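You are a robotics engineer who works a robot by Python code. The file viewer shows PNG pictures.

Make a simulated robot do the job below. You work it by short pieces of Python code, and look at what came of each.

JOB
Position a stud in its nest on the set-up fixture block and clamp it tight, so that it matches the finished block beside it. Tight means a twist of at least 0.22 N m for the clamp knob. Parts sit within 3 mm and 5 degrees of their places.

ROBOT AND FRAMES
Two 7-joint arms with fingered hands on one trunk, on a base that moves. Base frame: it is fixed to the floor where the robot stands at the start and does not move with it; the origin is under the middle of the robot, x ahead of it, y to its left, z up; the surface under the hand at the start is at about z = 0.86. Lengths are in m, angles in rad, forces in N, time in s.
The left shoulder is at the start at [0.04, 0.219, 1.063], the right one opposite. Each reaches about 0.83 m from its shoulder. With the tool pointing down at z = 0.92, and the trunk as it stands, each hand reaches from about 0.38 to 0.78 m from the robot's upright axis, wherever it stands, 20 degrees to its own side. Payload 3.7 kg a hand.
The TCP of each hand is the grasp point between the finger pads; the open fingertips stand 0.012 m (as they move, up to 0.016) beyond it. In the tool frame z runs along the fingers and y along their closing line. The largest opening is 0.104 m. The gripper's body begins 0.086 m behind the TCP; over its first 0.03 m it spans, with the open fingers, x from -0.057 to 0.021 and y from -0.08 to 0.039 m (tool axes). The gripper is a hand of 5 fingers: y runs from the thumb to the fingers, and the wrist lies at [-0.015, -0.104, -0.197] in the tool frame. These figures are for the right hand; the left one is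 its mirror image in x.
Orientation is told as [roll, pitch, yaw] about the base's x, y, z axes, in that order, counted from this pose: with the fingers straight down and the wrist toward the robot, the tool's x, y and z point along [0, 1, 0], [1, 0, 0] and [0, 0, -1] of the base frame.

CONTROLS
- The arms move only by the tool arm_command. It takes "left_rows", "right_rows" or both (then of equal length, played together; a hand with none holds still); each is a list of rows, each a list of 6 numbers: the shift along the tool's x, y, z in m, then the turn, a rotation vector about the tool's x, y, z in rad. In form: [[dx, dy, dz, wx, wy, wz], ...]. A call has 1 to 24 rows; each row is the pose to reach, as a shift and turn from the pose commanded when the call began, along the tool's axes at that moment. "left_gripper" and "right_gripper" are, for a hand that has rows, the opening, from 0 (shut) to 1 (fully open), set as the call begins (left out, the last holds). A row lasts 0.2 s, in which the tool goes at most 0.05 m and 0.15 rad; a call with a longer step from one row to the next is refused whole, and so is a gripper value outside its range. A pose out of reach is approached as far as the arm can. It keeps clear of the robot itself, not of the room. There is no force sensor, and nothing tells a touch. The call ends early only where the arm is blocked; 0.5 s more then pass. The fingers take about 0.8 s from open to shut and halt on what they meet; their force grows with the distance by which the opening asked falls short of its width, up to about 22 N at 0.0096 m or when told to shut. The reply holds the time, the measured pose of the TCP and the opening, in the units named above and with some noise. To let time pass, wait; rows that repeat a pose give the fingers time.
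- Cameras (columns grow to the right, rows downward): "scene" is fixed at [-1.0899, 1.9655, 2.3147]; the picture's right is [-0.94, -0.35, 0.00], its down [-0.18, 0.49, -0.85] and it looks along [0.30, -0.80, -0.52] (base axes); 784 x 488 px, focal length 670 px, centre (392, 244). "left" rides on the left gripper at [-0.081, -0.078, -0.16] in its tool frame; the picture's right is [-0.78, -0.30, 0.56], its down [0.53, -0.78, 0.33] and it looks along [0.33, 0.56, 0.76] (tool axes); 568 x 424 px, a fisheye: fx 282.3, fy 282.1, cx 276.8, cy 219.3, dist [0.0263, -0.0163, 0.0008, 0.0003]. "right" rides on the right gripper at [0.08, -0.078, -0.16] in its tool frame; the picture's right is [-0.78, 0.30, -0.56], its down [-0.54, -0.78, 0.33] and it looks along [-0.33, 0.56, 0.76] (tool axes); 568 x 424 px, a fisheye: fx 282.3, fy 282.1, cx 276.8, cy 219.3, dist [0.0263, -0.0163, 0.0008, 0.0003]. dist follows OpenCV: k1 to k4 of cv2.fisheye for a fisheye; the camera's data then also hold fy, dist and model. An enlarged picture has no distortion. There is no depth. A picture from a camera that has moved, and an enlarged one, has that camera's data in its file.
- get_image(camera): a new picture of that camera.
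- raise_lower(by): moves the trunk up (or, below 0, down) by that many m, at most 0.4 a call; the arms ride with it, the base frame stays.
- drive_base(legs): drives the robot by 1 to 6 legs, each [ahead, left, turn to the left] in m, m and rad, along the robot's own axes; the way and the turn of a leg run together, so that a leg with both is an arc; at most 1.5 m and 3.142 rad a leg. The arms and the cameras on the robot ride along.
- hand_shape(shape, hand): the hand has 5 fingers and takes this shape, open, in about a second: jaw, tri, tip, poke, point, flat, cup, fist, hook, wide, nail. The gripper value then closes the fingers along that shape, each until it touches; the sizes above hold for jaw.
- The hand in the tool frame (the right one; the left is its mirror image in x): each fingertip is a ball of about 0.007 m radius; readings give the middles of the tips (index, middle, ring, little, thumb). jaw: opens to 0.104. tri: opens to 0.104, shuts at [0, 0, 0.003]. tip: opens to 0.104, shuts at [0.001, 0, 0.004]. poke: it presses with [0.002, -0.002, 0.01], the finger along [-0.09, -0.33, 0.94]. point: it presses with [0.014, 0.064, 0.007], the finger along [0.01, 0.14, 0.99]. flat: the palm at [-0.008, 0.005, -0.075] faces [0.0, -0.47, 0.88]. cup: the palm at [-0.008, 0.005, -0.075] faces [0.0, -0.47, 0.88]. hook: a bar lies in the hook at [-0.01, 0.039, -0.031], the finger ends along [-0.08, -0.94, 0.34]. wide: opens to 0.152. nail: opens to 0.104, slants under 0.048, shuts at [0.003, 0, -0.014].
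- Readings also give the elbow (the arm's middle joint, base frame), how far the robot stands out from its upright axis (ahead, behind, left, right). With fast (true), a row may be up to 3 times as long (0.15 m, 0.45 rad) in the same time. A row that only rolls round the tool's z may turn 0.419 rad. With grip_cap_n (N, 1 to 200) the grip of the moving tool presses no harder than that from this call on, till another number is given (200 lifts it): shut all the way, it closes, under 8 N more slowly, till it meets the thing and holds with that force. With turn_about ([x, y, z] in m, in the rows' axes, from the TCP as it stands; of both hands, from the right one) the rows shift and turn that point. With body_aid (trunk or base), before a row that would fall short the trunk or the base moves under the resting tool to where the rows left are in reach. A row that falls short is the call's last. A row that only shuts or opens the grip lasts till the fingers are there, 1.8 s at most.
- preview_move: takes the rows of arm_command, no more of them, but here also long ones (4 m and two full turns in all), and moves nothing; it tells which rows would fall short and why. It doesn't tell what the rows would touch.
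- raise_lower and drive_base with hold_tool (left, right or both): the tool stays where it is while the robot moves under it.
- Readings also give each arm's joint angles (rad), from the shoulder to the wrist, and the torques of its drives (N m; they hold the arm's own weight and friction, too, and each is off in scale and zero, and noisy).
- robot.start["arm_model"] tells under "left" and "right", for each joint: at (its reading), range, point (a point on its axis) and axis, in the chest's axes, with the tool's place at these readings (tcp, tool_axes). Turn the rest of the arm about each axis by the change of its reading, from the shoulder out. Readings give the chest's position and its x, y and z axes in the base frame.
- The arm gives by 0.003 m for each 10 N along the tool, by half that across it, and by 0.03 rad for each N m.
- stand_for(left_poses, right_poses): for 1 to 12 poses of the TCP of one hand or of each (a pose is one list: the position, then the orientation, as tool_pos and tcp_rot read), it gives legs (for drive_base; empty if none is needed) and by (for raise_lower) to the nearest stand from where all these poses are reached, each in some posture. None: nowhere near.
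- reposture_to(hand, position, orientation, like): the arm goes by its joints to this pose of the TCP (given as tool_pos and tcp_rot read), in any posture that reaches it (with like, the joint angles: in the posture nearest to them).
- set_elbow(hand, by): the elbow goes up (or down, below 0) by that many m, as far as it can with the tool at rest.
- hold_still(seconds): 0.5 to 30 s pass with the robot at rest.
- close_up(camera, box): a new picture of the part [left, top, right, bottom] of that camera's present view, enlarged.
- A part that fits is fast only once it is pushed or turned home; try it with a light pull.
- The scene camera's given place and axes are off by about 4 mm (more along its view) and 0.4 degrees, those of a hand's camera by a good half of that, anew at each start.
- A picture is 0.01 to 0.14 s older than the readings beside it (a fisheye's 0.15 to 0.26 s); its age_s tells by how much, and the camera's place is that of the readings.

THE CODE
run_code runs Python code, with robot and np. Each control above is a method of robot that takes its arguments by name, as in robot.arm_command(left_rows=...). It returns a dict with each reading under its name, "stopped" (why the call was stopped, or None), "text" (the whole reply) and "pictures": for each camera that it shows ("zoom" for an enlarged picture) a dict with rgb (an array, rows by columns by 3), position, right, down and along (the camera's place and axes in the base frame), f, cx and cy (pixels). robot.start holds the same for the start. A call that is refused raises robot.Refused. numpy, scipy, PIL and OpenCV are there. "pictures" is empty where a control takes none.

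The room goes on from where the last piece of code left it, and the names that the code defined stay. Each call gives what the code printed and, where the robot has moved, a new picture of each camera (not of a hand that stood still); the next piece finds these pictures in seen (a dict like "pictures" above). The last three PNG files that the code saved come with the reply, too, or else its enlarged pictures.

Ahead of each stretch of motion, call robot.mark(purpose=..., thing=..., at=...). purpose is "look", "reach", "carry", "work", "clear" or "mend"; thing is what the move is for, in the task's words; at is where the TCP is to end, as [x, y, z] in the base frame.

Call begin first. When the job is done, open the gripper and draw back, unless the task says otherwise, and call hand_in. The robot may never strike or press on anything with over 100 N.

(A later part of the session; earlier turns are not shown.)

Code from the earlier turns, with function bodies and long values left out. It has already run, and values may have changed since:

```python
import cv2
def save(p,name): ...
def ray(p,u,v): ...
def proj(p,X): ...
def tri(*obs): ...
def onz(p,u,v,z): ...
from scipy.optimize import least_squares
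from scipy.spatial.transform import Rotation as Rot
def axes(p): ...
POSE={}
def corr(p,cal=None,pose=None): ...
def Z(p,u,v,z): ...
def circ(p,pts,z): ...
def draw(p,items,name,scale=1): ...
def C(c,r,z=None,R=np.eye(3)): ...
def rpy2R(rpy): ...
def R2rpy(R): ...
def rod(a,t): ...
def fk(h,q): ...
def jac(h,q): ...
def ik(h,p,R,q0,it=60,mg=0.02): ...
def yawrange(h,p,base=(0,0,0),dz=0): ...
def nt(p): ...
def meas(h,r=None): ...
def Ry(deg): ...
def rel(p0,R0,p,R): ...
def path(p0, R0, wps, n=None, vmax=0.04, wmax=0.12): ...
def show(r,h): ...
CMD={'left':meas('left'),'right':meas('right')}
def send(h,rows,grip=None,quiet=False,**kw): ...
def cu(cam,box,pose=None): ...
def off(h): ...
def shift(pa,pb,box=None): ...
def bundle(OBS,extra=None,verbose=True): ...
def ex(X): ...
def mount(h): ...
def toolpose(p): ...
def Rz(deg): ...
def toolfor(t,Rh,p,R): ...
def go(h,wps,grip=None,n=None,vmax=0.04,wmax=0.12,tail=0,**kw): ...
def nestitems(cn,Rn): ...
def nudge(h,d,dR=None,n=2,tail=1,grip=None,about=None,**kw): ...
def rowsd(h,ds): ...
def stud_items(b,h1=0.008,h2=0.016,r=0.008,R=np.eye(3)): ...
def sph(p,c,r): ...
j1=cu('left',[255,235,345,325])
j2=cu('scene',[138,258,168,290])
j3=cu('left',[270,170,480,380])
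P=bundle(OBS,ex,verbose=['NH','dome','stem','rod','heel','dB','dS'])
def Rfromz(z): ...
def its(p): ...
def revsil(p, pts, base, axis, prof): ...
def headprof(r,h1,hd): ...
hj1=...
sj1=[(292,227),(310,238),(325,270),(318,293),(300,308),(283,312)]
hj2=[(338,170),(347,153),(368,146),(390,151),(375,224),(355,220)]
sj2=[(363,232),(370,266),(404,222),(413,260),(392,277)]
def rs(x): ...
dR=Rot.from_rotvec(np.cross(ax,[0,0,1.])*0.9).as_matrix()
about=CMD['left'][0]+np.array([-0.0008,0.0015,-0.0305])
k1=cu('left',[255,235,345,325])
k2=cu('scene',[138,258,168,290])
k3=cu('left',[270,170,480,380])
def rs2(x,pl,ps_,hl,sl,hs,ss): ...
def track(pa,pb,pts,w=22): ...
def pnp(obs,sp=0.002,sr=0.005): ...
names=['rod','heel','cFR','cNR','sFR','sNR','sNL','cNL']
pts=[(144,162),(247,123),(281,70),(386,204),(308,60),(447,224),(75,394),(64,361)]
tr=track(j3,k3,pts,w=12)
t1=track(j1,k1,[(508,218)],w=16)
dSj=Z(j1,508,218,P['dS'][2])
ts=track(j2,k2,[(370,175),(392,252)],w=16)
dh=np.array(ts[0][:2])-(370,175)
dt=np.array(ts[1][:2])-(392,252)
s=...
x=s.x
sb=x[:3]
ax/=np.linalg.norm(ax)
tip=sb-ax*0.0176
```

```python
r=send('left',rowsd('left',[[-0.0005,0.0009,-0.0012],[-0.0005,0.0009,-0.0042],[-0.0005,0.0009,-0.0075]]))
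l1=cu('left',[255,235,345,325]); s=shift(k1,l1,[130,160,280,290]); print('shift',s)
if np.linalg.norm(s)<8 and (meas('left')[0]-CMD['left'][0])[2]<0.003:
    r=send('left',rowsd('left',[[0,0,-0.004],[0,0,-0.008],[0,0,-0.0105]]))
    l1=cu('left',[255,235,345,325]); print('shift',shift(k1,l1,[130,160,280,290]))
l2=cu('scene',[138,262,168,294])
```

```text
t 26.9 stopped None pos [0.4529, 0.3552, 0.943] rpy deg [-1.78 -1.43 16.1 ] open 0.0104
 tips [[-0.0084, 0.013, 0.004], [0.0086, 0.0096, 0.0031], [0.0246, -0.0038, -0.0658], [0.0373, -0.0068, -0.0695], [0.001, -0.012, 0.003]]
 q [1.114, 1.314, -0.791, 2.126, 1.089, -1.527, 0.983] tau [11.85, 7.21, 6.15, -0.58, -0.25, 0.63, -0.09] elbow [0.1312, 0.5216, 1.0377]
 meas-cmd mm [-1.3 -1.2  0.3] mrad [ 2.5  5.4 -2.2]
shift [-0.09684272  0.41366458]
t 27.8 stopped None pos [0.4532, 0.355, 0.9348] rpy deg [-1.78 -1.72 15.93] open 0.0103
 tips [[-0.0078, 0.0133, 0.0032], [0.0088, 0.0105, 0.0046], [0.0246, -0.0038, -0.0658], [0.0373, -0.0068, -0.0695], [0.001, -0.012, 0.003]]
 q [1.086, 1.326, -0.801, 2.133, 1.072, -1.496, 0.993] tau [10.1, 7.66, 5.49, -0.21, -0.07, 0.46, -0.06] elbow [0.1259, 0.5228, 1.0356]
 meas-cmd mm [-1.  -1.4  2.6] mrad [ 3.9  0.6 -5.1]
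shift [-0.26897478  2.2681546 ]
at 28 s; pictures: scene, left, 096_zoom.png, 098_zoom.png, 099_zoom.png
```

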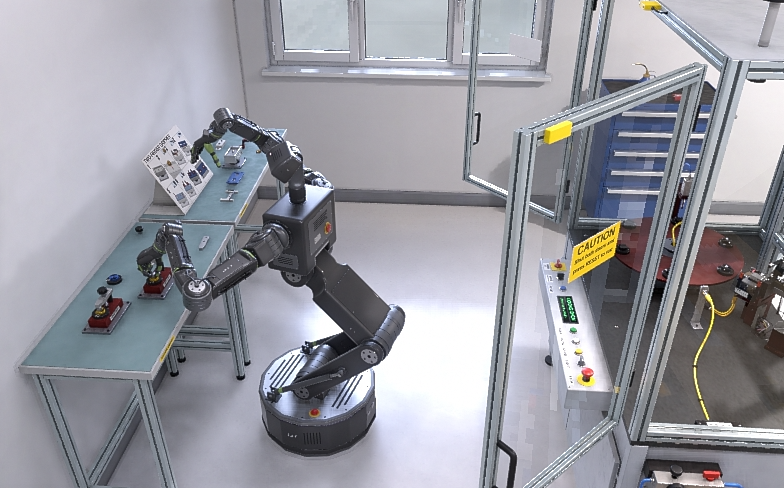

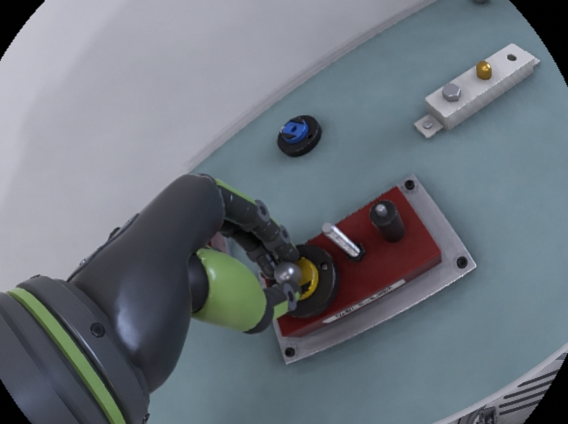

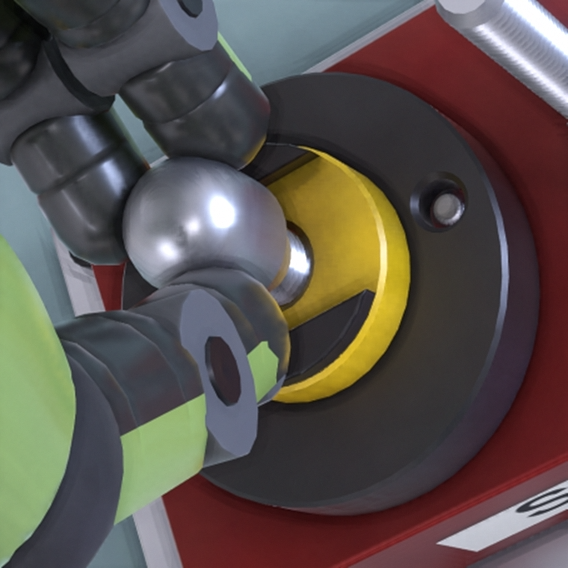

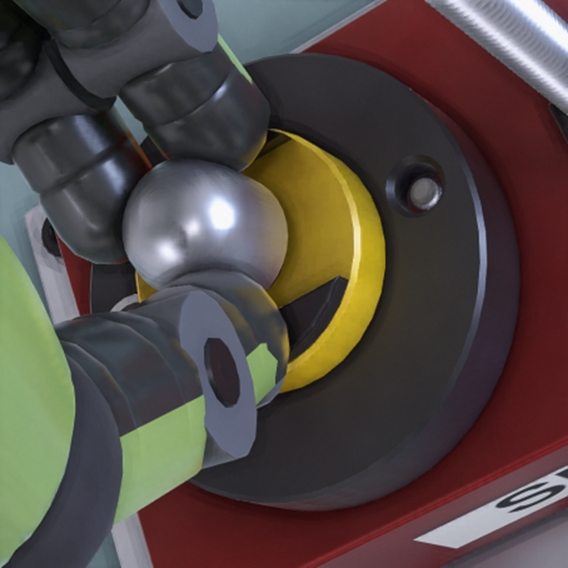

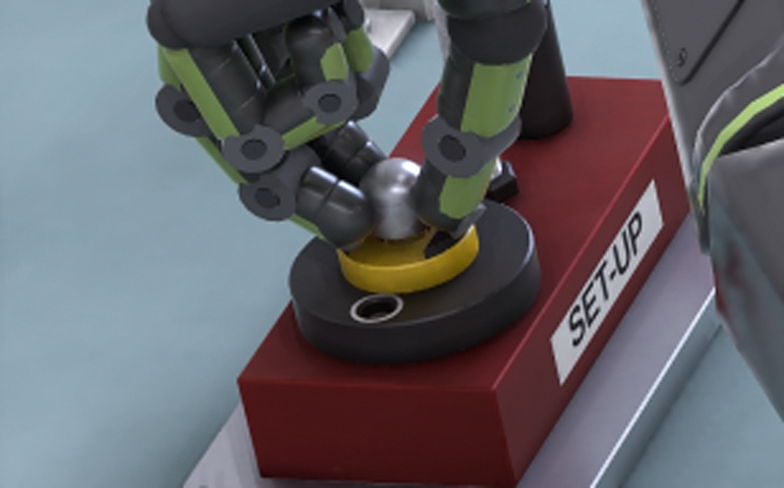

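```python
robot.mark(purpose='clear',thing='round steel stud',at=[0.455,0.355,0.985])
r=send('left',rowsd('left',[[0,0,0.002],[0,0,0.004],[0,0,0.014],[0,0,0.034],[0.001,-0.003,0.054]]),grip=0.42,quiet=True)
sd=P['strapB']-P['strapS']; sd[2]=0; sd/=np.linalg.norm(sd); sang=np.degrees(np.arctan2(sd[1],sd[0])); G=P['strapB']+0.007*sd; print(G,sang)
robot.mark(purpose='reach',thing='clamp strap',at=[round(G[0],4),round(G[1],4),0.8735])
o=np.array([-0.001,-0.0014,0.0007])
r=go('left',[([0.462,0.31,1.0],Ry(16.5)),([0.472,0.17,0.985],Ry(17.5)),([0.478,0.045,0.935],Ry(sang-90)),(np.array([G[0],G[1],0.902])-o,Ry(sang-90+0.2))],tail=1)
m1=cu('left',[240,200,400,360])
m2=cu('scene',[138,262,168,294])
m3=cu('scene',[185,222,225,258])
```

```text
[0.4776257  0.01314837 0.86999469] 108.3606097805168
t 32.9 stopped None pos [0.4785, 0.0128, 0.9017] rpy deg [ 0.17  0.   18.22] open 0.0445
 tips [[-0.0082, 0.0291, 0.003], [0.0095, 0.0294, 0.0045], [0.0252, -0.0077, -0.0563], [0.036, -0.0076, -0.0616], [0.0001, -0.0302, 0.003]]
 q [1.693, 0.279, -1.593, 1.836, 1.065, -1.737, 1.826] tau [19.93, 1.4, 6.22, -0.91, -0.37, 0.0, -0.11] elbow [0.3469, 0.2894, 1.103]
 meas-cmd mm [-0.1 -1.7  0.4] mrad [ 2.8  0.9 -5.9]
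at 33 s; pictures: scene, left, 103_zoom.png, 104_zoom.png, 105_zoom.png
```

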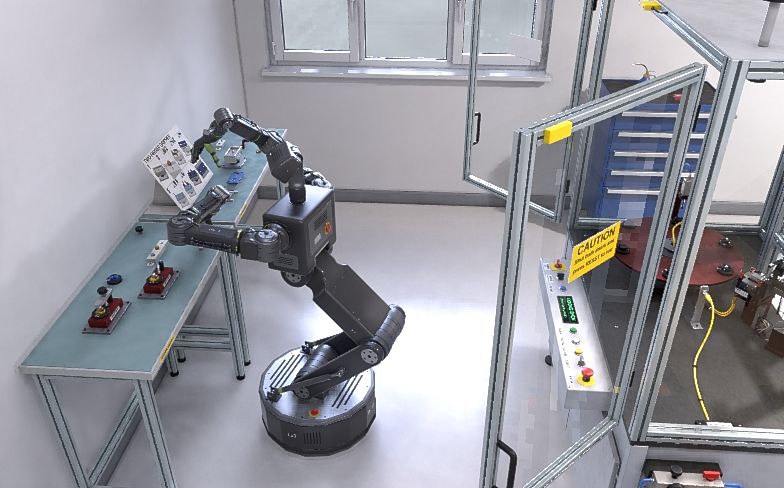

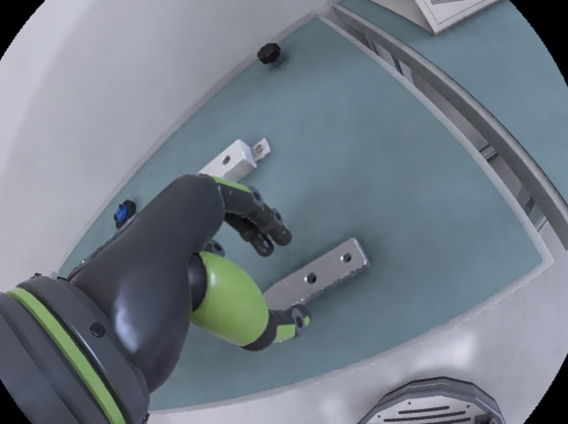

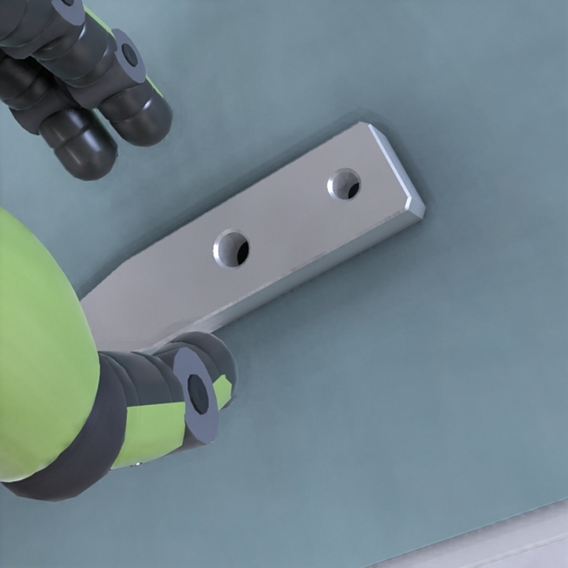

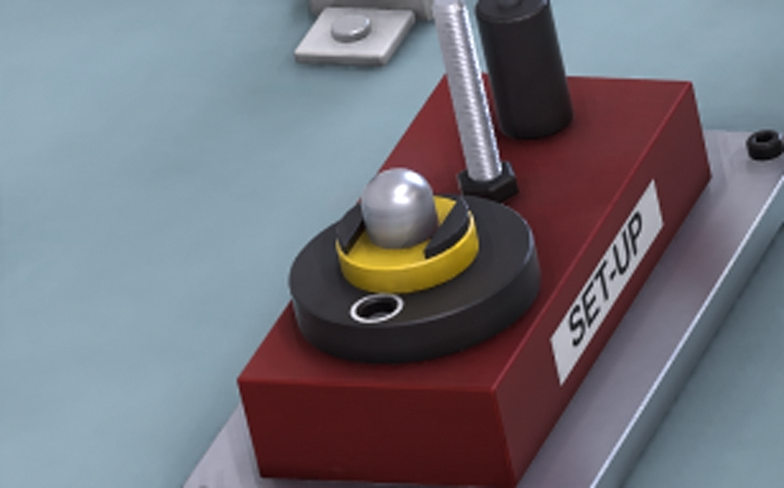

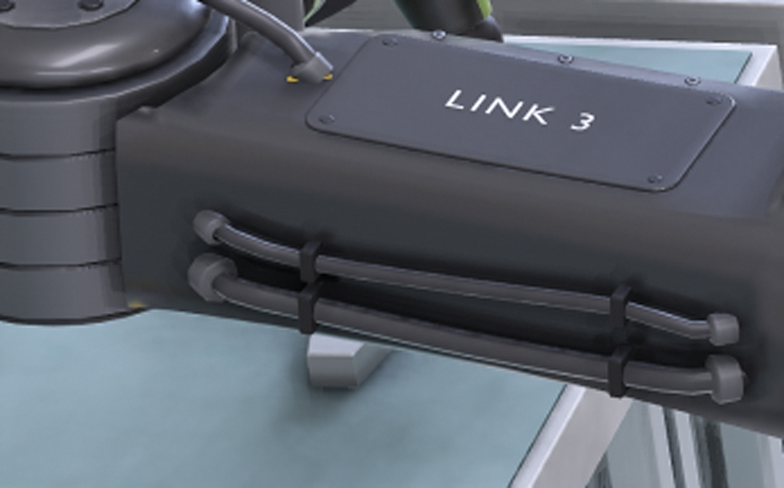

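```python
b=P['NH'].copy()
for dz in (-0.002,-0.001,0,0.001,0.002):
    print(dz,(revsil(m2,[(361,198),(372,176),(396,167),(422,176),(434,200),(405,249),(372,238)],b+[0,0,dz],np.array([0,0,1.]),headprof(0.0086,0.0076,0.008))*1000).round(2))
draw(m2,stud_items(b,r=0.0086),'o1.png')
zs_=P['strapB'][2]
B=Z(m1,231,248,zs_); Sm=Z(m1,344,184,zs_); print(B,Sm,np.linalg.norm(B-Sm),np.degrees(np.arctan2(*(B-Sm)[1::-1])))
tp,tR=toolpose(m1); print(tp,np.degrees(R2rpy(tR))); print('hole in tool',tR.T@(B-tp), 'bundle',P['strapB'])
```

```text
-0.002 [ 1.1   2.56  2.65  1.59 -0.37 -1.88 -1.14]
-0.001 [ 0.59  1.77  1.8   0.95 -0.45 -1.03 -1.14]
0 [ 0.19  1.    0.96  0.32 -0.46 -0.18 -1.13]
0.001 [-0.19  0.24  0.12 -0.24 -0.46  0.67 -0.84]
0.002 [-0.44 -0.51 -0.73 -0.76 -0.46  1.52 -0.31]
[0.47988892 0.00748678 0.86999469] [ 0.4898865  -0.02279946  0.86999469] 0.03189370310296566 108.26821350983015
[0.47879741 0.01322105 0.90033189] [ 0.03952634  0.03840743 18.17432227]
hole in tool [-0.00580957 -0.00073117  0.03033369] bundle [0.47983067 0.00650472 0.86999469]
at 33 s; pictures: o1.png
```

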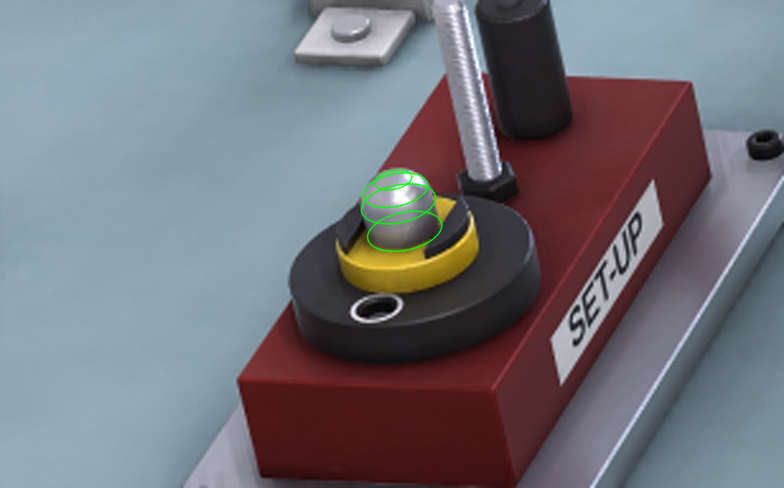

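```python
r=nudge('left',[-0.0004,-0.0002,-0.0280],n=4,tail=0)
r=send('left',[[0]*6],grip=0.0,grip_cap_n=16)
n1=cu('left',[240,200,380,340])
```

```text
t 34.0 stopped None pos [0.4773, 0.0128, 0.8732] rpy deg [ 0.17  0.   18.22] open 0.0445
 tips [[-0.0082, 0.0291, 0.003], [0.0095, 0.0294, 0.0045], [0.0252, -0.0077, -0.0563], [0.036, -0.0076, -0.0616], [0.0001, -0.0302, 0.003]]
 q [1.642, 0.278, -1.628, 1.847, 1.009, -1.714, 1.855] tau [20.51, 1.73, 6.28, -0.54, -0.42, -0.08, -0.07] elbow [0.351, 0.2868, 1.0856]
 meas-cmd mm [-0.9 -1.5 -0.1] mrad [ 2.8  0.9 -5.9]
t 35.5 stopped None pos [0.4774, 0.0131, 0.8735] rpy deg [ 0.17  0.   18.22] open 0.0206
 tips [[-0.0088, 0.0148, 0.0037], [0.0088, 0.0165, 0.0026], [0.0252, -0.0077, -0.0563], [0.036, -0.0076, -0.0616], [-0.0003, -0.0214, 0.0039]]
 q [1.642, 0.278, -1.628, 1.847, 1.009, -1.714, 1.855] tau [20.19, 0.66, 6.25, -0.72, -0.27, -0.12, -0.08] elbow [0.351, 0.2868, 1.0856]
 meas-cmd mm [-0.8 -1.2  0.2] mrad [ 2.8  0.9 -5.9]
at 36 s; pictures: scene, left, 109_zoom.png
```

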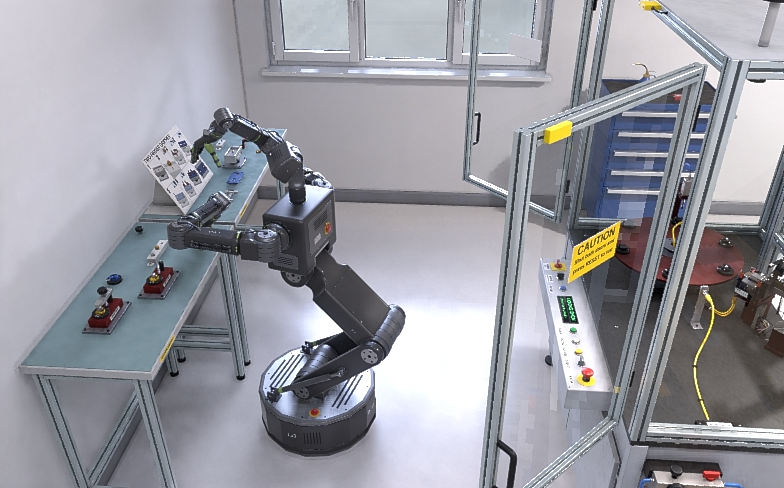

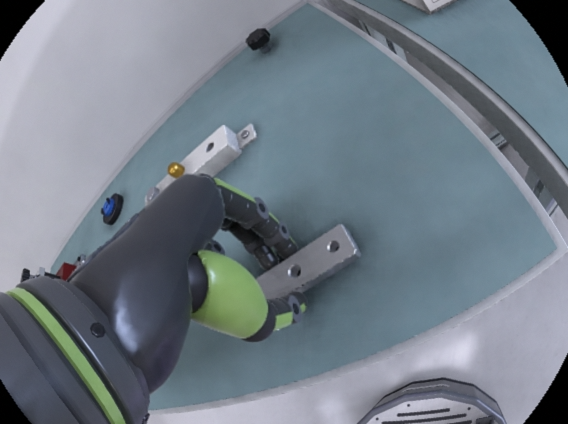

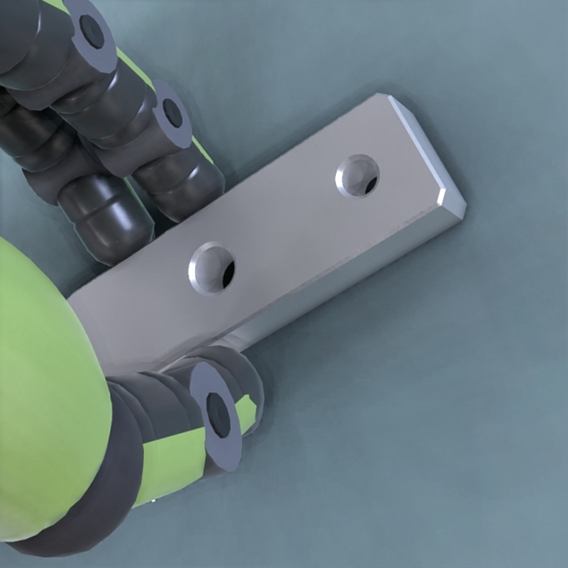

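```python
tp,tR=toolpose(n1); print(tp,np.degrees(R2rpy(tR)))
B=Z(n1,212.5,267.5,zs_); Sm=Z(n1,358,175.5,zs_); a_=np.degrees(np.arctan2(*(B-Sm)[1::-1])); print(B,Sm,np.linalg.norm(B-Sm),a_)
print('hole in tool',tR.T@(B-tp),tR.T@(Sm-tp))
print(circ(n1,[(188,267),(213,241),(237,267),(212,294)],zs_),circ(n1,[(335,176),(358,154),(380,175),(357,197)],zs_))
print([ (tR.T@(Z(n1,u,v,zs_)-tp)).round(4) for u,v in [(378,93),(441,202),(100,275),(230,326)]])
```

```text
[0.47749258 0.01381812 0.87266141] [ 0.05397431  0.03151758 18.23739637]
[0.47849287 0.0058472  0.86999469] [ 0.48940832 -0.02404825  0.86999469] 0.03182584891164854 110.05818886270787
hole in tool [-0.00788608 -0.00154303  0.00266013] [-0.03969584 -0.00053182  0.00262961]
(array([0.4785, 0.0059]), np.float64(0.005), array([ 0.0002, -0.0002,  0.0002, -0.0002])) (array([ 0.4895, -0.0239]), np.float64(0.004), array([ 0.0002, -0.0002,  0.0002, -0.0002]))
[array([-0.0494,  0.011 ,  0.0026]), array([-0.0501, -0.012 ,  0.0026]), array([0.0152, 0.0091, 0.0027]), array([-0.0071, -0.0128,  0.0027])]
at 36 s; pictures: none, as the robot has not moved
```

```python
st_t=tR.T@(B-tp); st_R=tR.T@Rz(a_)
bang=np.degrees(np.arctan2(*(P['rod']-P['heel'])[1::-1])); bang2=np.degrees(np.arctan2(*(P['dB']-P['heel'])[1::-1])); print(bang,bang2)
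hp,hR=toolfor(st_t,st_R,[P['rod'][0],P['rod'][1],P['rod'][2]+0.012+0.006],Rz(106.2)); print(hp,np.degrees(R2rpy(hR)))
robot.mark(purpose='carry',thing='clamp strap',at=[round(hp[0],4),round(hp[1],4),0.949])
c0,cR=CMD['left']; o=np.array([-0.0008,-0.0011,0.0008]); oR=Rot.from_rotvec([-0.003,0,0.005]).as_matrix()
r=go('left',[(c0+[0,0.002,0.025],cR),([0.474,0.09,0.965],Ry(17)),([0.468,0.25,1.0],Ry(15)),(hp-o,oR@hR)],vmax=0.034,tail=1)
p1=cu('left',[240,200,380,340])
p2=cu('scene',[136,250,172,290])
p3=cu('left',[270,170,480,380])
```

```text
106.36498789900445 106.15742730834671
[0.4663087  0.31990897 0.97593493] [ 0.05397431  0.03151758 14.37920751]
t 39.4 stopped None pos [0.4656, 0.3201, 0.9759] rpy deg [ 0.11  0.06 14.78] open 0.0183
 tips [[-0.0078, 0.0142, 0.0049], [0.0083, 0.0157, 0.003], [0.025, -0.005, -0.0653], [0.0374, -0.0056, -0.0714], [0.0005, -0.0177, 0.003]]
 q [1.758, 1.222, -1.415, 2.066, 1.213, -1.531, 1.072] tau [14.72, -2.33, 6.64, -1.25, -0.39, 0.42, -0.02] elbow [0.162, 0.5113, 1.0966]
 meas-cmd mm [-1.5 -0.9  0.8] mrad [3.9 0.7 2. ]
at 39 s; pictures: scene, left, 112_zoom.png, 113_zoom.png, 114_zoom.png
```

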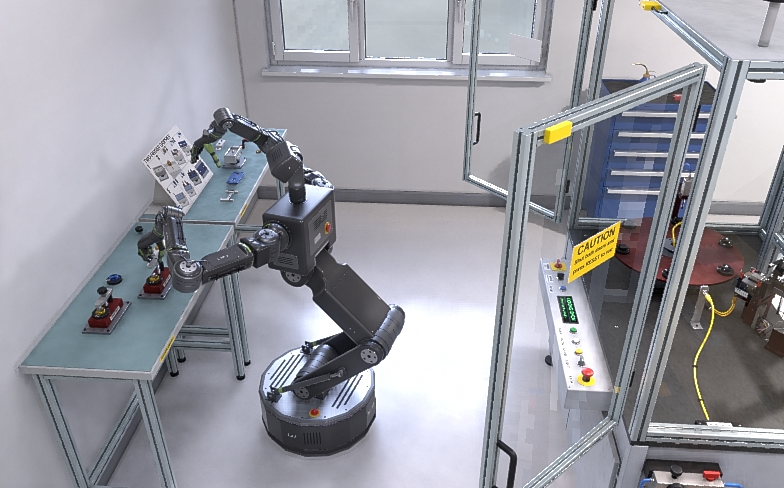

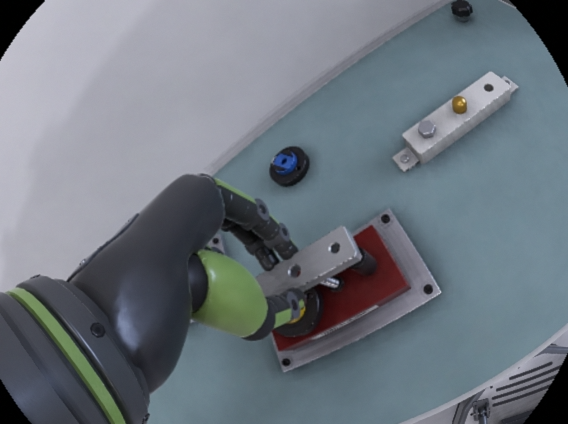

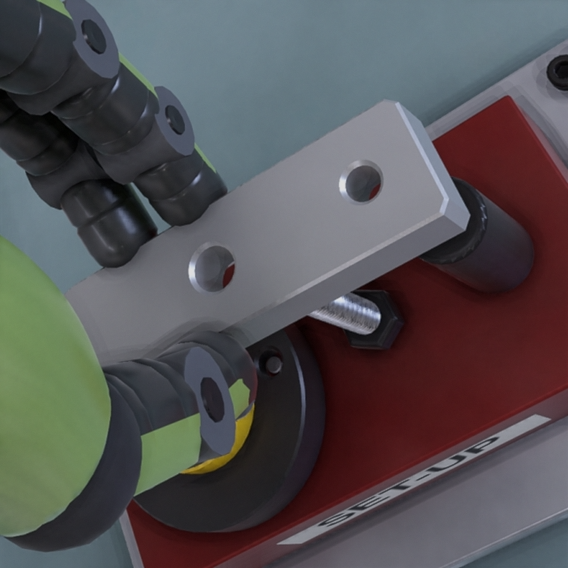

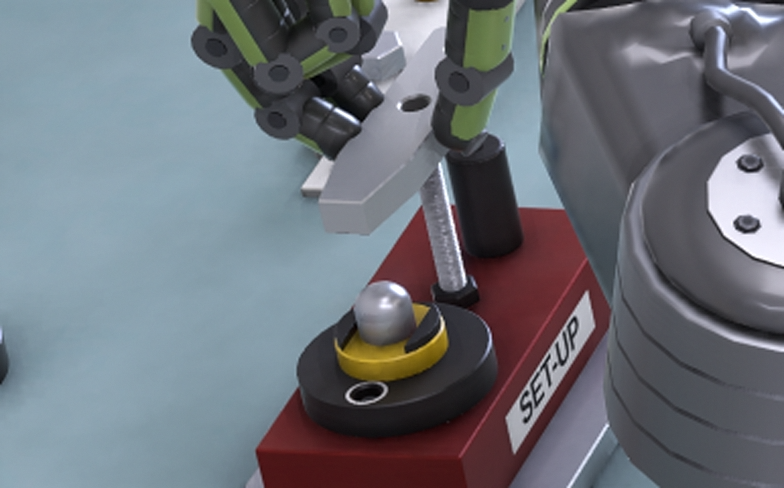

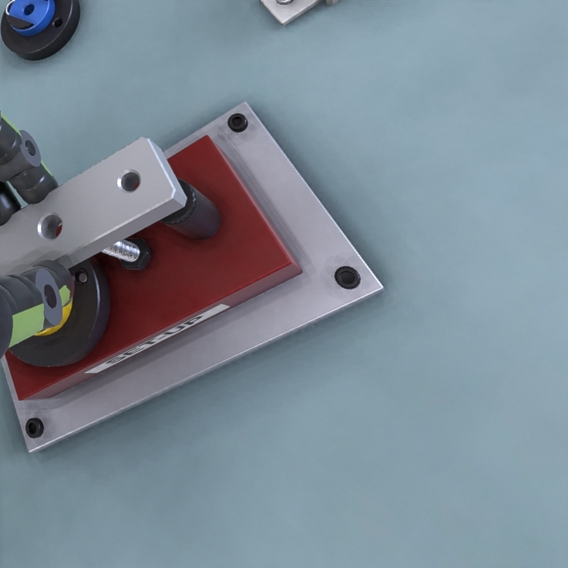

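```python
Rst=Rz(np.degrees(np.arctan2(*(P['strapB']-P['strapS'])[1::-1])))
SM={k:Rst.T@(P[k]-P['strapB']) for k in ['strapB','strapS','tipA','tipB']}
for k in SM: SM[k][2]=0
SM['h1']=Rz(a_).T@(Z(n1,378,93,zs_)-B); SM['h2']=Rz(a_).T@(Z(n1,441,202,zs_)-B); SM['h2b']=Rz(a_).T@(Z(n1,463,218,zs_-0.012)-B)
print({k:v.round(4) for k,v in SM.items()})
tr=track(n1,p1,[(378,93),(441,202),(463,218)],w=14); print(tr)
pnp([(p3,208,135,P['cFR']),(p1,510,95,P['cFR']),(p3,296,263,P['cNR']),(p3,237,121,P['sFR']),(p3,348,276,P['sNR']),(p3,33,427,P['sNL']),(p3,20,400,P['cNL']),(p1,273,365,dSj)])
def fitpose(obs,p0,R0):
    def f(e):
        R=Rot.from_rotvec(e[3:]).as_matrix()@R0; r=[]
        for p,u,v,X in obs:
            o,d=ray(corr(p),u,v); w=p0+e[:3]+R@X-o; r.extend((w-d*(w@d))/(0.0003 if p['cam']=='scene' else 0.00015))
        return np.r_[r,e[:3]/0.01,e[3:]/0.05]
    s=least_squares(f,np.zeros(6),x_scale=0.001,loss='soft_l1',f_scale=2); e=s.x
    print('sd',(np.sqrt(np.diag(np.linalg.inv(s.jac.T@s.jac)))*1000).round(2),'res',np.linalg.norm(s.fun[:-6].reshape(-1,3),axis=1).round(1))
    return p0+e[:3],Rot.from_rotvec(e[3:]).as_matrix()@R0
sp_,sR=fitpose([(p1,212.5,267,SM['strapB']),(p1,361,182,SM['strapS']),(p1,385,99,SM['h1']),(p1,444,210,SM['h2']),(p1,465,228,SM['h2b']),(p2,414,102,SM['strapB']),(p2,320,202,SM['tipA']),(p2,362,203,SM['tipB'])],P['rod']+[0,0,0.018],Rz(106.2))
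print(sp_,Rot.from_matrix(sR).as_euler('xyz',degrees=True))
print('big err',(sp_+sR@[0,0,-0.012]-P['rod'])*1000,'small err',(sp_+sR@[-0.0319,0,-0.012]-P['heel'])*1000)
it=[C(sp_,0.005,R=sR),C(sp_+sR@SM['strapS'],0.004,R=sR),[sp_+sR@SM[k] for k in ['h1','h2','h2b']],[sp_+sR@SM[k] for k in ['tipA','tipB']],[sp_+sR@(SM[k]-[0,0,0.012]) for k in ['tipA','tipB']],C(P['rod'],0.004),[P['rod'],P['rod']-[0,0,0.05]],[P['rod'],P['rod']+[0,0,0.018]]]
draw(p1,it,'o1.png');draw(p2,it,'o2.png')
```

```text
{'strapB': array([0., 0., 0.]), 'strapS': array([-0.032,  0.   ,  0.   ]), 'tipA': array([ 0.0553, -0.0063,  0.    ]), 'tipB': array([0.055 , 0.0071, 0.    ]), 'h1': array([-0.0419, -0.0112,  0.    ]), 'h2': array([-0.0419,  0.0118,  0.    ]), 'h2b': array([-0.0417,  0.0115, -0.012 ])}
[(384.84893798828125, 99.51687622070312, 0.97), (443.928955078125, 211.28756713867188, 0.9), (466.95513916015625, 230.37094116210938, 0.87)]
L39.4 [ 0.3  3.2  1.  -4.3  3.   1.8] res mm [0.05 0.14 1.24 0.11 0.27 0.06 0.19 0.42]
sd [ 0.13  0.13  0.26  8.   13.92  3.82] res [2.1 1.8 0.8 1.1 1.3 1.6 1.  0.4]
[0.46556519 0.31361063 0.97285919] [  1.81443634   0.36273634 104.98627204]
big err [-1.55258017  1.55021218  5.59722876] small err [-2.33185381  1.47986023 20.10593222]
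at 39 s; pictures: o1.png, o2.png
```

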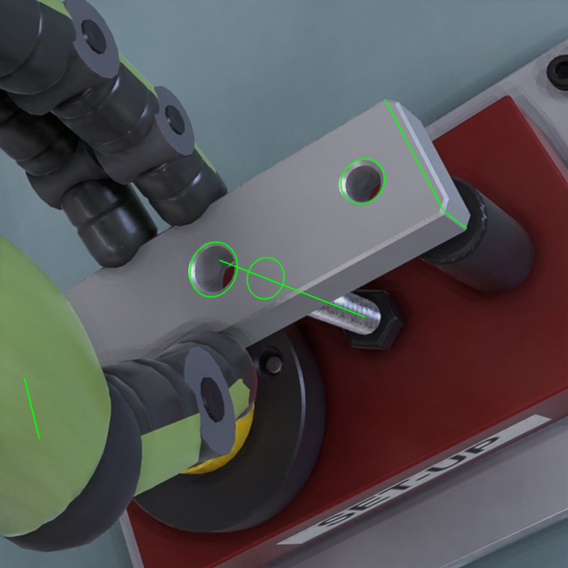

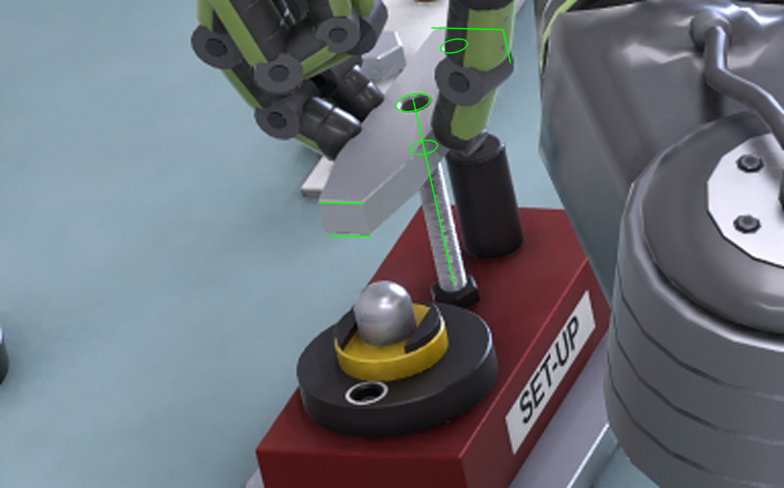

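```python
p4=cu('left',[360,200,450,310])
p5=cu('left',[385,100,455,175])
p6=cu('left',[262,140,316,194])
```

```text
at 39 s; pictures: 116_zoom.png, 117_zoom.png, 118_zoom.png
```

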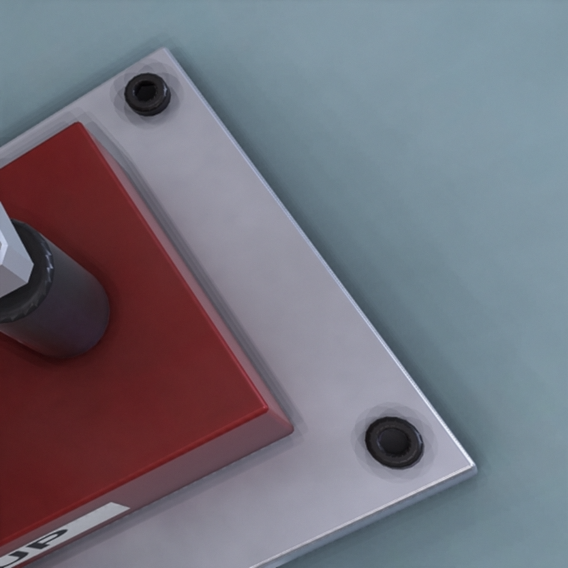

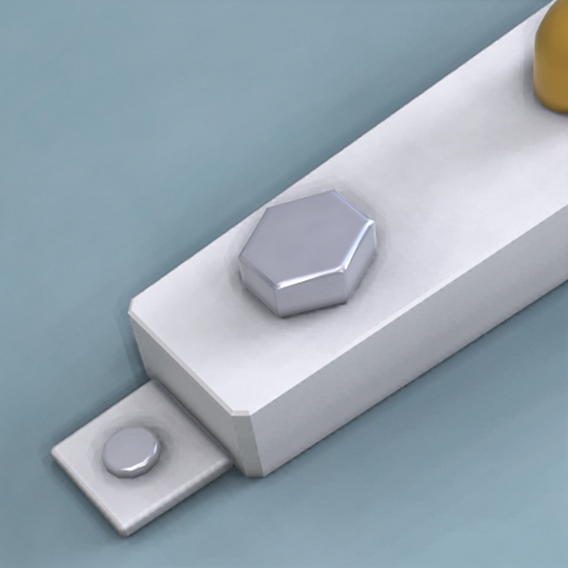

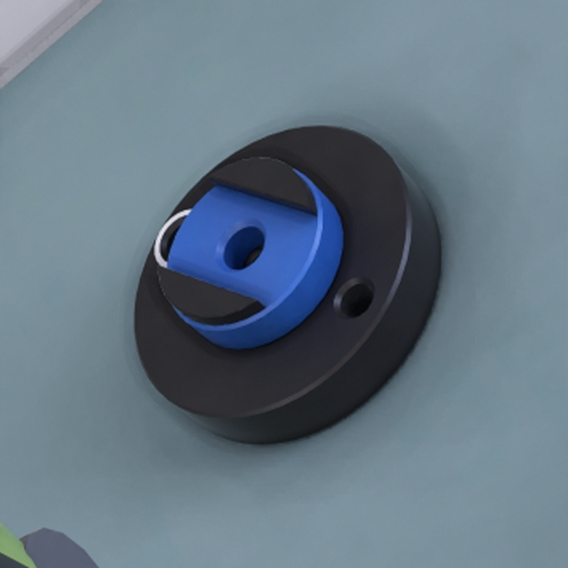

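```python
pnp([(p4,79,121,P['cFR']),(p4,269,409,P['cNR']),(p4,146,90,P['sFR']),(p4,394,440,P['sNR']),(p3,33,427,P['sNL']),(p3,20,400,P['cNL']),(p1,273,365,dSj),(p5,305,236,P['hex']),(p5,131,448,P['rackS']),(p6,242,245,P['bHole']),(p6,354,297,P['bSmall'])])
sobs=[(p1,212.5,267,SM['strapB']),(p1,361,182,SM['strapS']),(p1,385,99,SM['h1']),(p1,444,210,SM['h2']),(p1,466,229,SM['h2b']),(p2,414,102,SM['strapB']),(p2,320,202,SM['tipA']),(p2,362,203,SM['tipB'])]
sp_,sR=fitpose(sobs,P['rod']+[0,0,0.018],Rz(106.2))
print(sp_,Rot.from_matrix(sR).as_euler('xyz',degrees=True))
print('big err',(sp_+sR@[0,0,-0.012]-P['rod'])*1000,'small err',(sp_+sR@[-0.0319,0,-0.012]-P['heel'])*1000)
tp,tR=toolpose(p1); print(tp,np.degrees(R2rpy(tR)),tR.T@(sp_-tp))
```

```text
L39.4 [-0.   1.1  0.3  3.   2.2  0.2] res mm [0.22 0.29 0.35 0.3  0.2  0.23 0.11 0.57 0.04 0.14 0.22]
sd [ 0.12  0.12  0.25  8.   14.39  3.78] res [1.3 1.7 0.4 2.  0.7 0.2 0.8 0.5]
[0.4657147  0.31282547 0.97236843] [  2.11726909   0.39690053 104.50691309]
big err [-1.46407289  0.74518309  5.1086972 ] small err [-2.50146909  0.60701994 19.63642149]
[0.46527958 0.3209251  0.97510513] [ 0.1013779   0.24554147 14.85364753] [-0.00794536 -0.00164402  0.00272971]
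at 39 s; pictures: none, as the robot has not moved
```

```python
Rw=Rot.from_euler('xyz',[1.9,0.2,104.7],degrees=True).as_matrix()
dR=Rz(106.2)@Rw.T
about=CMD['left'][0]+(sp_+sR@[0,0,-0.012]-tp)
r=nudge('left',[0.00125,-0.0011,-0.0032],dR,about=about,n=2,tail=1)
q1=cu('left',[240,200,380,340])
q2=cu('scene',[136,250,172,290])
q3=cu('left',[270,170,480,380])
```

```text
t 40.2 stopped None pos [0.4659, 0.3169, 0.9732] rpy deg [ 0.11 -1.72 16.16] open 0.0186
 tips [[-0.0078, 0.0142, 0.0049], [0.0081, 0.0147, 0.0034], [0.025, -0.005, -0.0653], [0.0374, -0.0056, -0.0714], [0.0005, -0.0177, 0.003]]
 q [1.747, 1.225, -1.421, 2.1, 1.164, -1.529, 1.122] tau [14.66, -2.19, 6.73, -1.03, -0.32, 0.41, -0.05] elbow [0.1662, 0.5133, 1.0932]
 meas-cmd mm [-1.8 -2.8  1.2] mrad [-0.1  1.9 -0.1]
at 40 s; pictures: scene, left, 120_zoom.png, 121_zoom.png, 122_zoom.png
```

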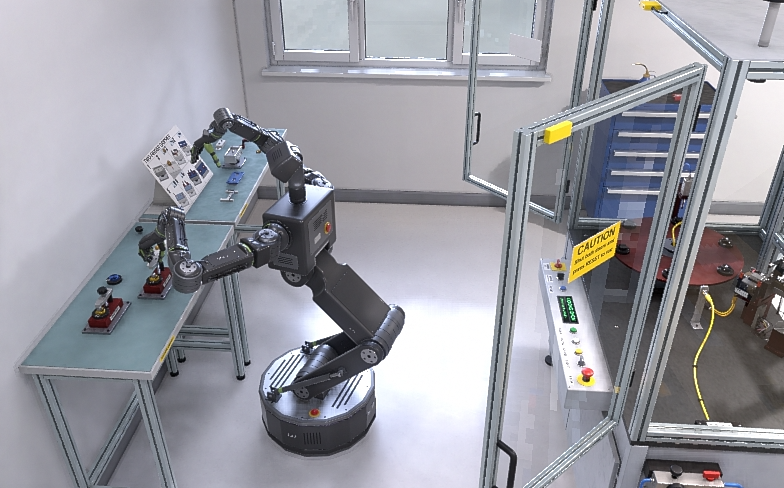

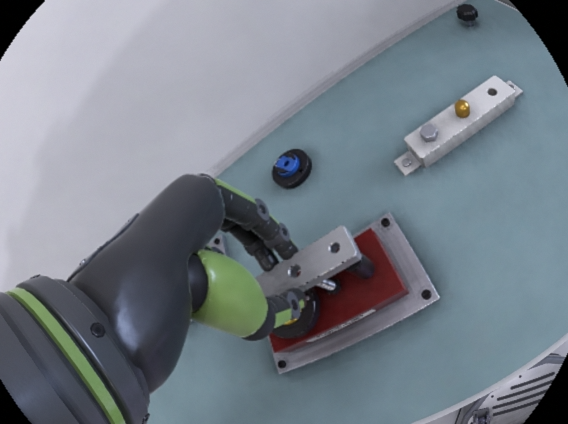

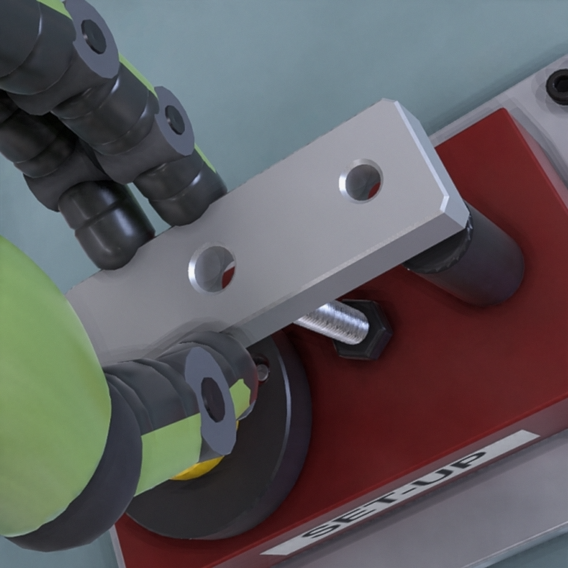

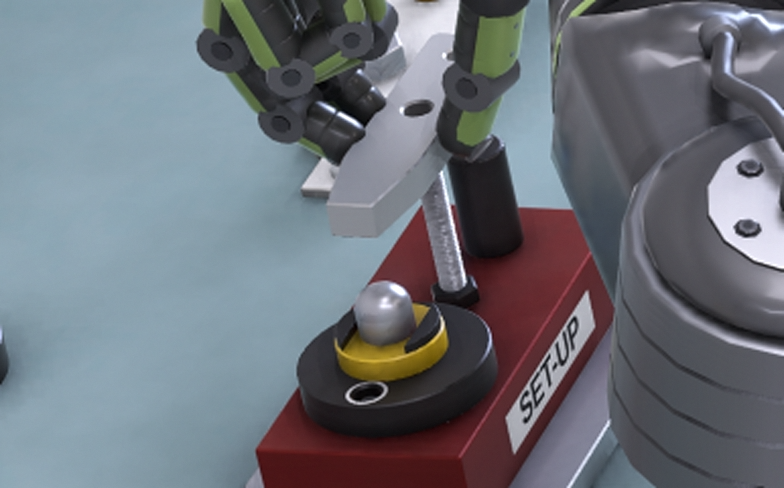

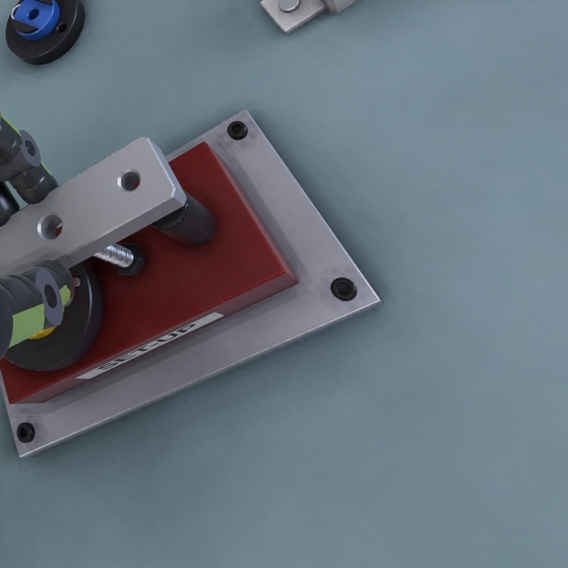

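```python
q4=cu('left',[360,200,450,310]); q5=cu('left',[385,100,455,175]); q6=cu('left',[262,140,316,194])
base_obs=[(p4,79,121,P['cFR']),(p4,269,409,P['cNR']),(p4,146,90,P['sFR']),(p4,394,440,P['sNR']),(p3,33,427,P['sNL']),(p3,20,400,P['cNL']),(p5,305,236,P['hex']),(p5,131,448,P['rackS']),(p6,242,245,P['bHole']),(p6,354,297,P['bSmall'])]
def retrack(obs,mp,w=16):
    out=[]
    for p,u,v,X in obs:
        q=mp[id(p)]; a,b,c=track(p,q,[(u,v)],w=w)[0]
        if c>0.8: out.append((q,a,b,X))
        else: print('lost',u,v,c)
    return out
mp={id(p4):q4,id(p3):q3,id(p5):q5,id(p6):q6,id(p1):q1,id(p2):q2}
pnp(retrack(base_obs,mp))
so=retrack(sobs,mp,w=14); print([(round(a,1),round(b,1)) for _,a,b,_ in so])
sp2,sR2=fitpose(so,P['rod']+[0,0,0.015],Rz(106.2))
print(sp2,Rot.from_matrix(sR2).as_euler('xyz',degrees=True))
print('big err',(sp2+sR2@[0,0,-0.012]-P['rod'])*1000,'small err',(sp2+sR2@[-0.0319,0,-0.012]-P['heel'])*1000)
it=[C(sp2,0.005,R=sR2),C(sp2+sR2@SM['strapS'],0.004,R=sR2),C(P['rod'],0.004),[P['rod'],P['rod']-[0,0,0.05]],[P['rod'],P['rod']+[0,0,0.015]],[P['heel']-[0,0,0.043],P['heel']+[0,0,0.029]],C(P['heel'],0.009,0.898)]
draw(q1,it,'o1.png');draw(q2,it,'o2.png')
```

```text
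lost 20 400 0.8
lost 305 236 0.55
L40.2 [-1.6 -0.2  0.8 -1.9  4.  -3.6] res mm [0.11 0.19 0.28 0.32 0.06 0.18 0.08 0.2 ]
[(211.5, 268.3), (360.8, 180.7), (384.1, 98.1), (444.1, 207.9), (465.3, 226.9), (416.7, 106.9), (328.7, 202.7), (371.2, 206.2)]
sd [ 0.14  0.14  0.28  8.63 15.42  4.09] res [2.7 1.3 1.4 2.5 1.5 1.8 0.9 1.4]
[0.4663969  0.31057169 0.96928474] [ -0.48997881  -0.54947973 106.14317093]
big err [-0.30689995 -1.1780529   2.01751517] small err [-0.46593263 -1.07478293 16.01833921]
at 40 s; pictures: o1.png, o2.png
```

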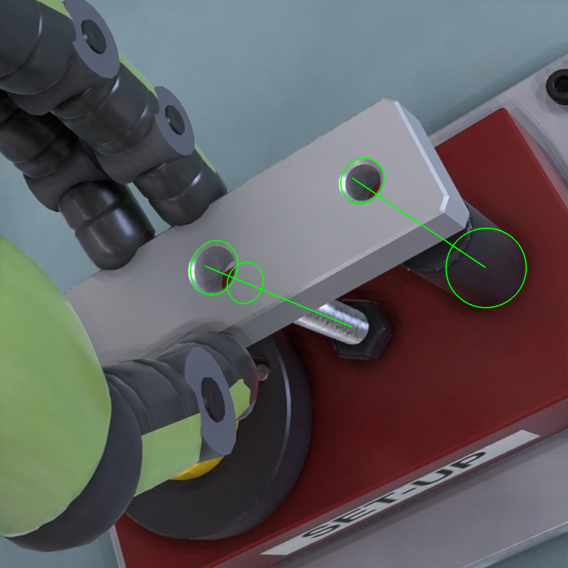

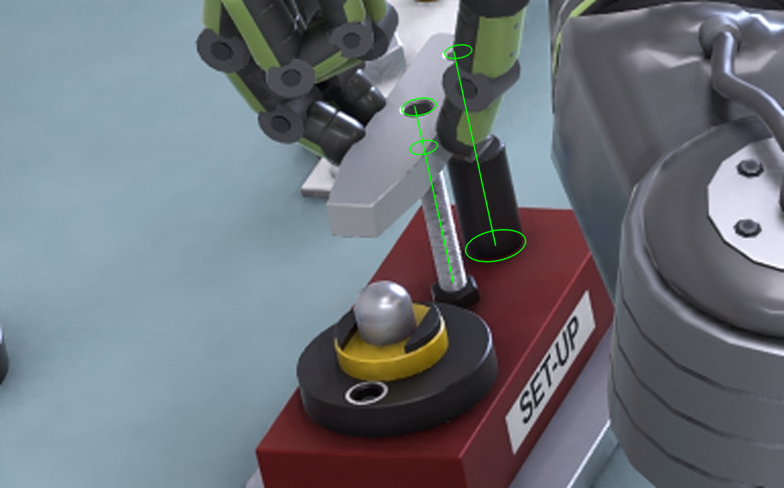

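```python
def strapshift(p): 
    t=track(q1,p,[(384,98),(300,160),(465,227)],w=14)[0]; t2=track(q1,p,[(361,181)],w=30)[0]; return np.array(t[:2])-(384,98),np.array(t2[:2])-(361,181)
r=send('left',rowsd('left',[[0.0002,0.0008,-0.001],[0.0002,0.0008,-0.004],[0.0002,0.0008,-0.007]]))
r1=cu('left',[240,200,380,340]); s=strapshift(r1); print('shift',s)
if np.linalg.norm(s[1])<6 and (meas('left')[0]-CMD['left'][0])[2]<0.003:
    r=send('left',rowsd('left',[[0,0,-0.004],[0,0,-0.008],[0,0,-0.0115]]))
    r1=cu('left',[240,200,380,340]); s=strapshift(r1); print('shift',s)
    if np.linalg.norm(s[1])<8 and (meas('left')[0]-CMD['left'][0])[2]<0.003:
        r=send('left',rowsd('left',[[0,0,-0.003],[0,0,-0.0048]]))
        r1=cu('left',[240,200,380,340]); s=strapshift(r1); print('shift',s)
r2=cu('scene',[136,254,172,294])
```

```text
t 41.2 stopped None pos [0.4677, 0.319, 0.9648] rpy deg [-0.11 -1.72 16.04] open 0.0186
 tips [[-0.0078, 0.0142, 0.0049], [0.0081, 0.0147, 0.0034], [0.025, -0.005, -0.0653], [0.0374, -0.0056, -0.0714], [0.0005, -0.0177, 0.003]]
 q [1.733, 1.229, -1.426, 2.103, 1.152, -1.515, 1.127] tau [13.32, -0.82, 6.3, -1.09, -0.48, 0.58, -0.05] elbow [0.1623, 0.5107, 1.0933]
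 meas-cmd mm [-0.2 -1.5 -0.2] mrad [-3.9  0.8 -2.3]
shift (array([-0.12591553, -0.0605011 ]), array([-0.01373291, -0.04971313]))
t 42.1 stopped None pos [0.4671, 0.3192, 0.9551] rpy deg [ 0.   -1.83 16.21] open 0.0186
 tips [[-0.0078, 0.0142, 0.0049], [0.0081, 0.0147, 0.0034], [0.025, -0.005, -0.0653], [0.0374, -0.0056, -0.0714], [0.0005, -0.0177, 0.003]]
 q [1.707, 1.236, -1.436, 2.112, 1.126, -1.492, 1.14] tau [13.02, -1.19, 6.26, -1.12, -0.47, 0.85, 0.0] elbow [0.1599, 0.5095, 1.0868]
 meas-cmd mm [-0.8 -1.3  1.6] mrad [-1.4 -0.6  0.8]
shift (array([0.11358643, 1.97361755]), array([-0.26013184,  2.15643311]))
t 42.7 stopped None pos [0.4661, 0.3191, 0.9495] rpy deg [ 0.   -1.83 16.1 ] open 0.0186
 tips [[-0.0078, 0.0142, 0.0049], [0.0081, 0.0147, 0.0034], [0.025, -0.005, -0.0653], [0.0374, -0.0056, -0.0714], [0.0005, -0.0177, 0.003]]
 q [1.759, 1.241, -1.506, 2.117, 1.129, -1.47, 1.152] tau [13.08, -1.51, 6.72, -0.93, -0.41, 0.67, -0.02] elbow [0.1593, 0.5128, 1.089]
 meas-cmd mm [-1.8 -1.4  0.8] mrad [-1.4 -0.6 -1.2]
shift (array([-1.19268799,  0.59098816]), array([-0.87255859,  1.0592041 ]))
at 43 s; pictures: scene, left, 130_zoom.png, 132_zoom.png, 133_zoom.png
```

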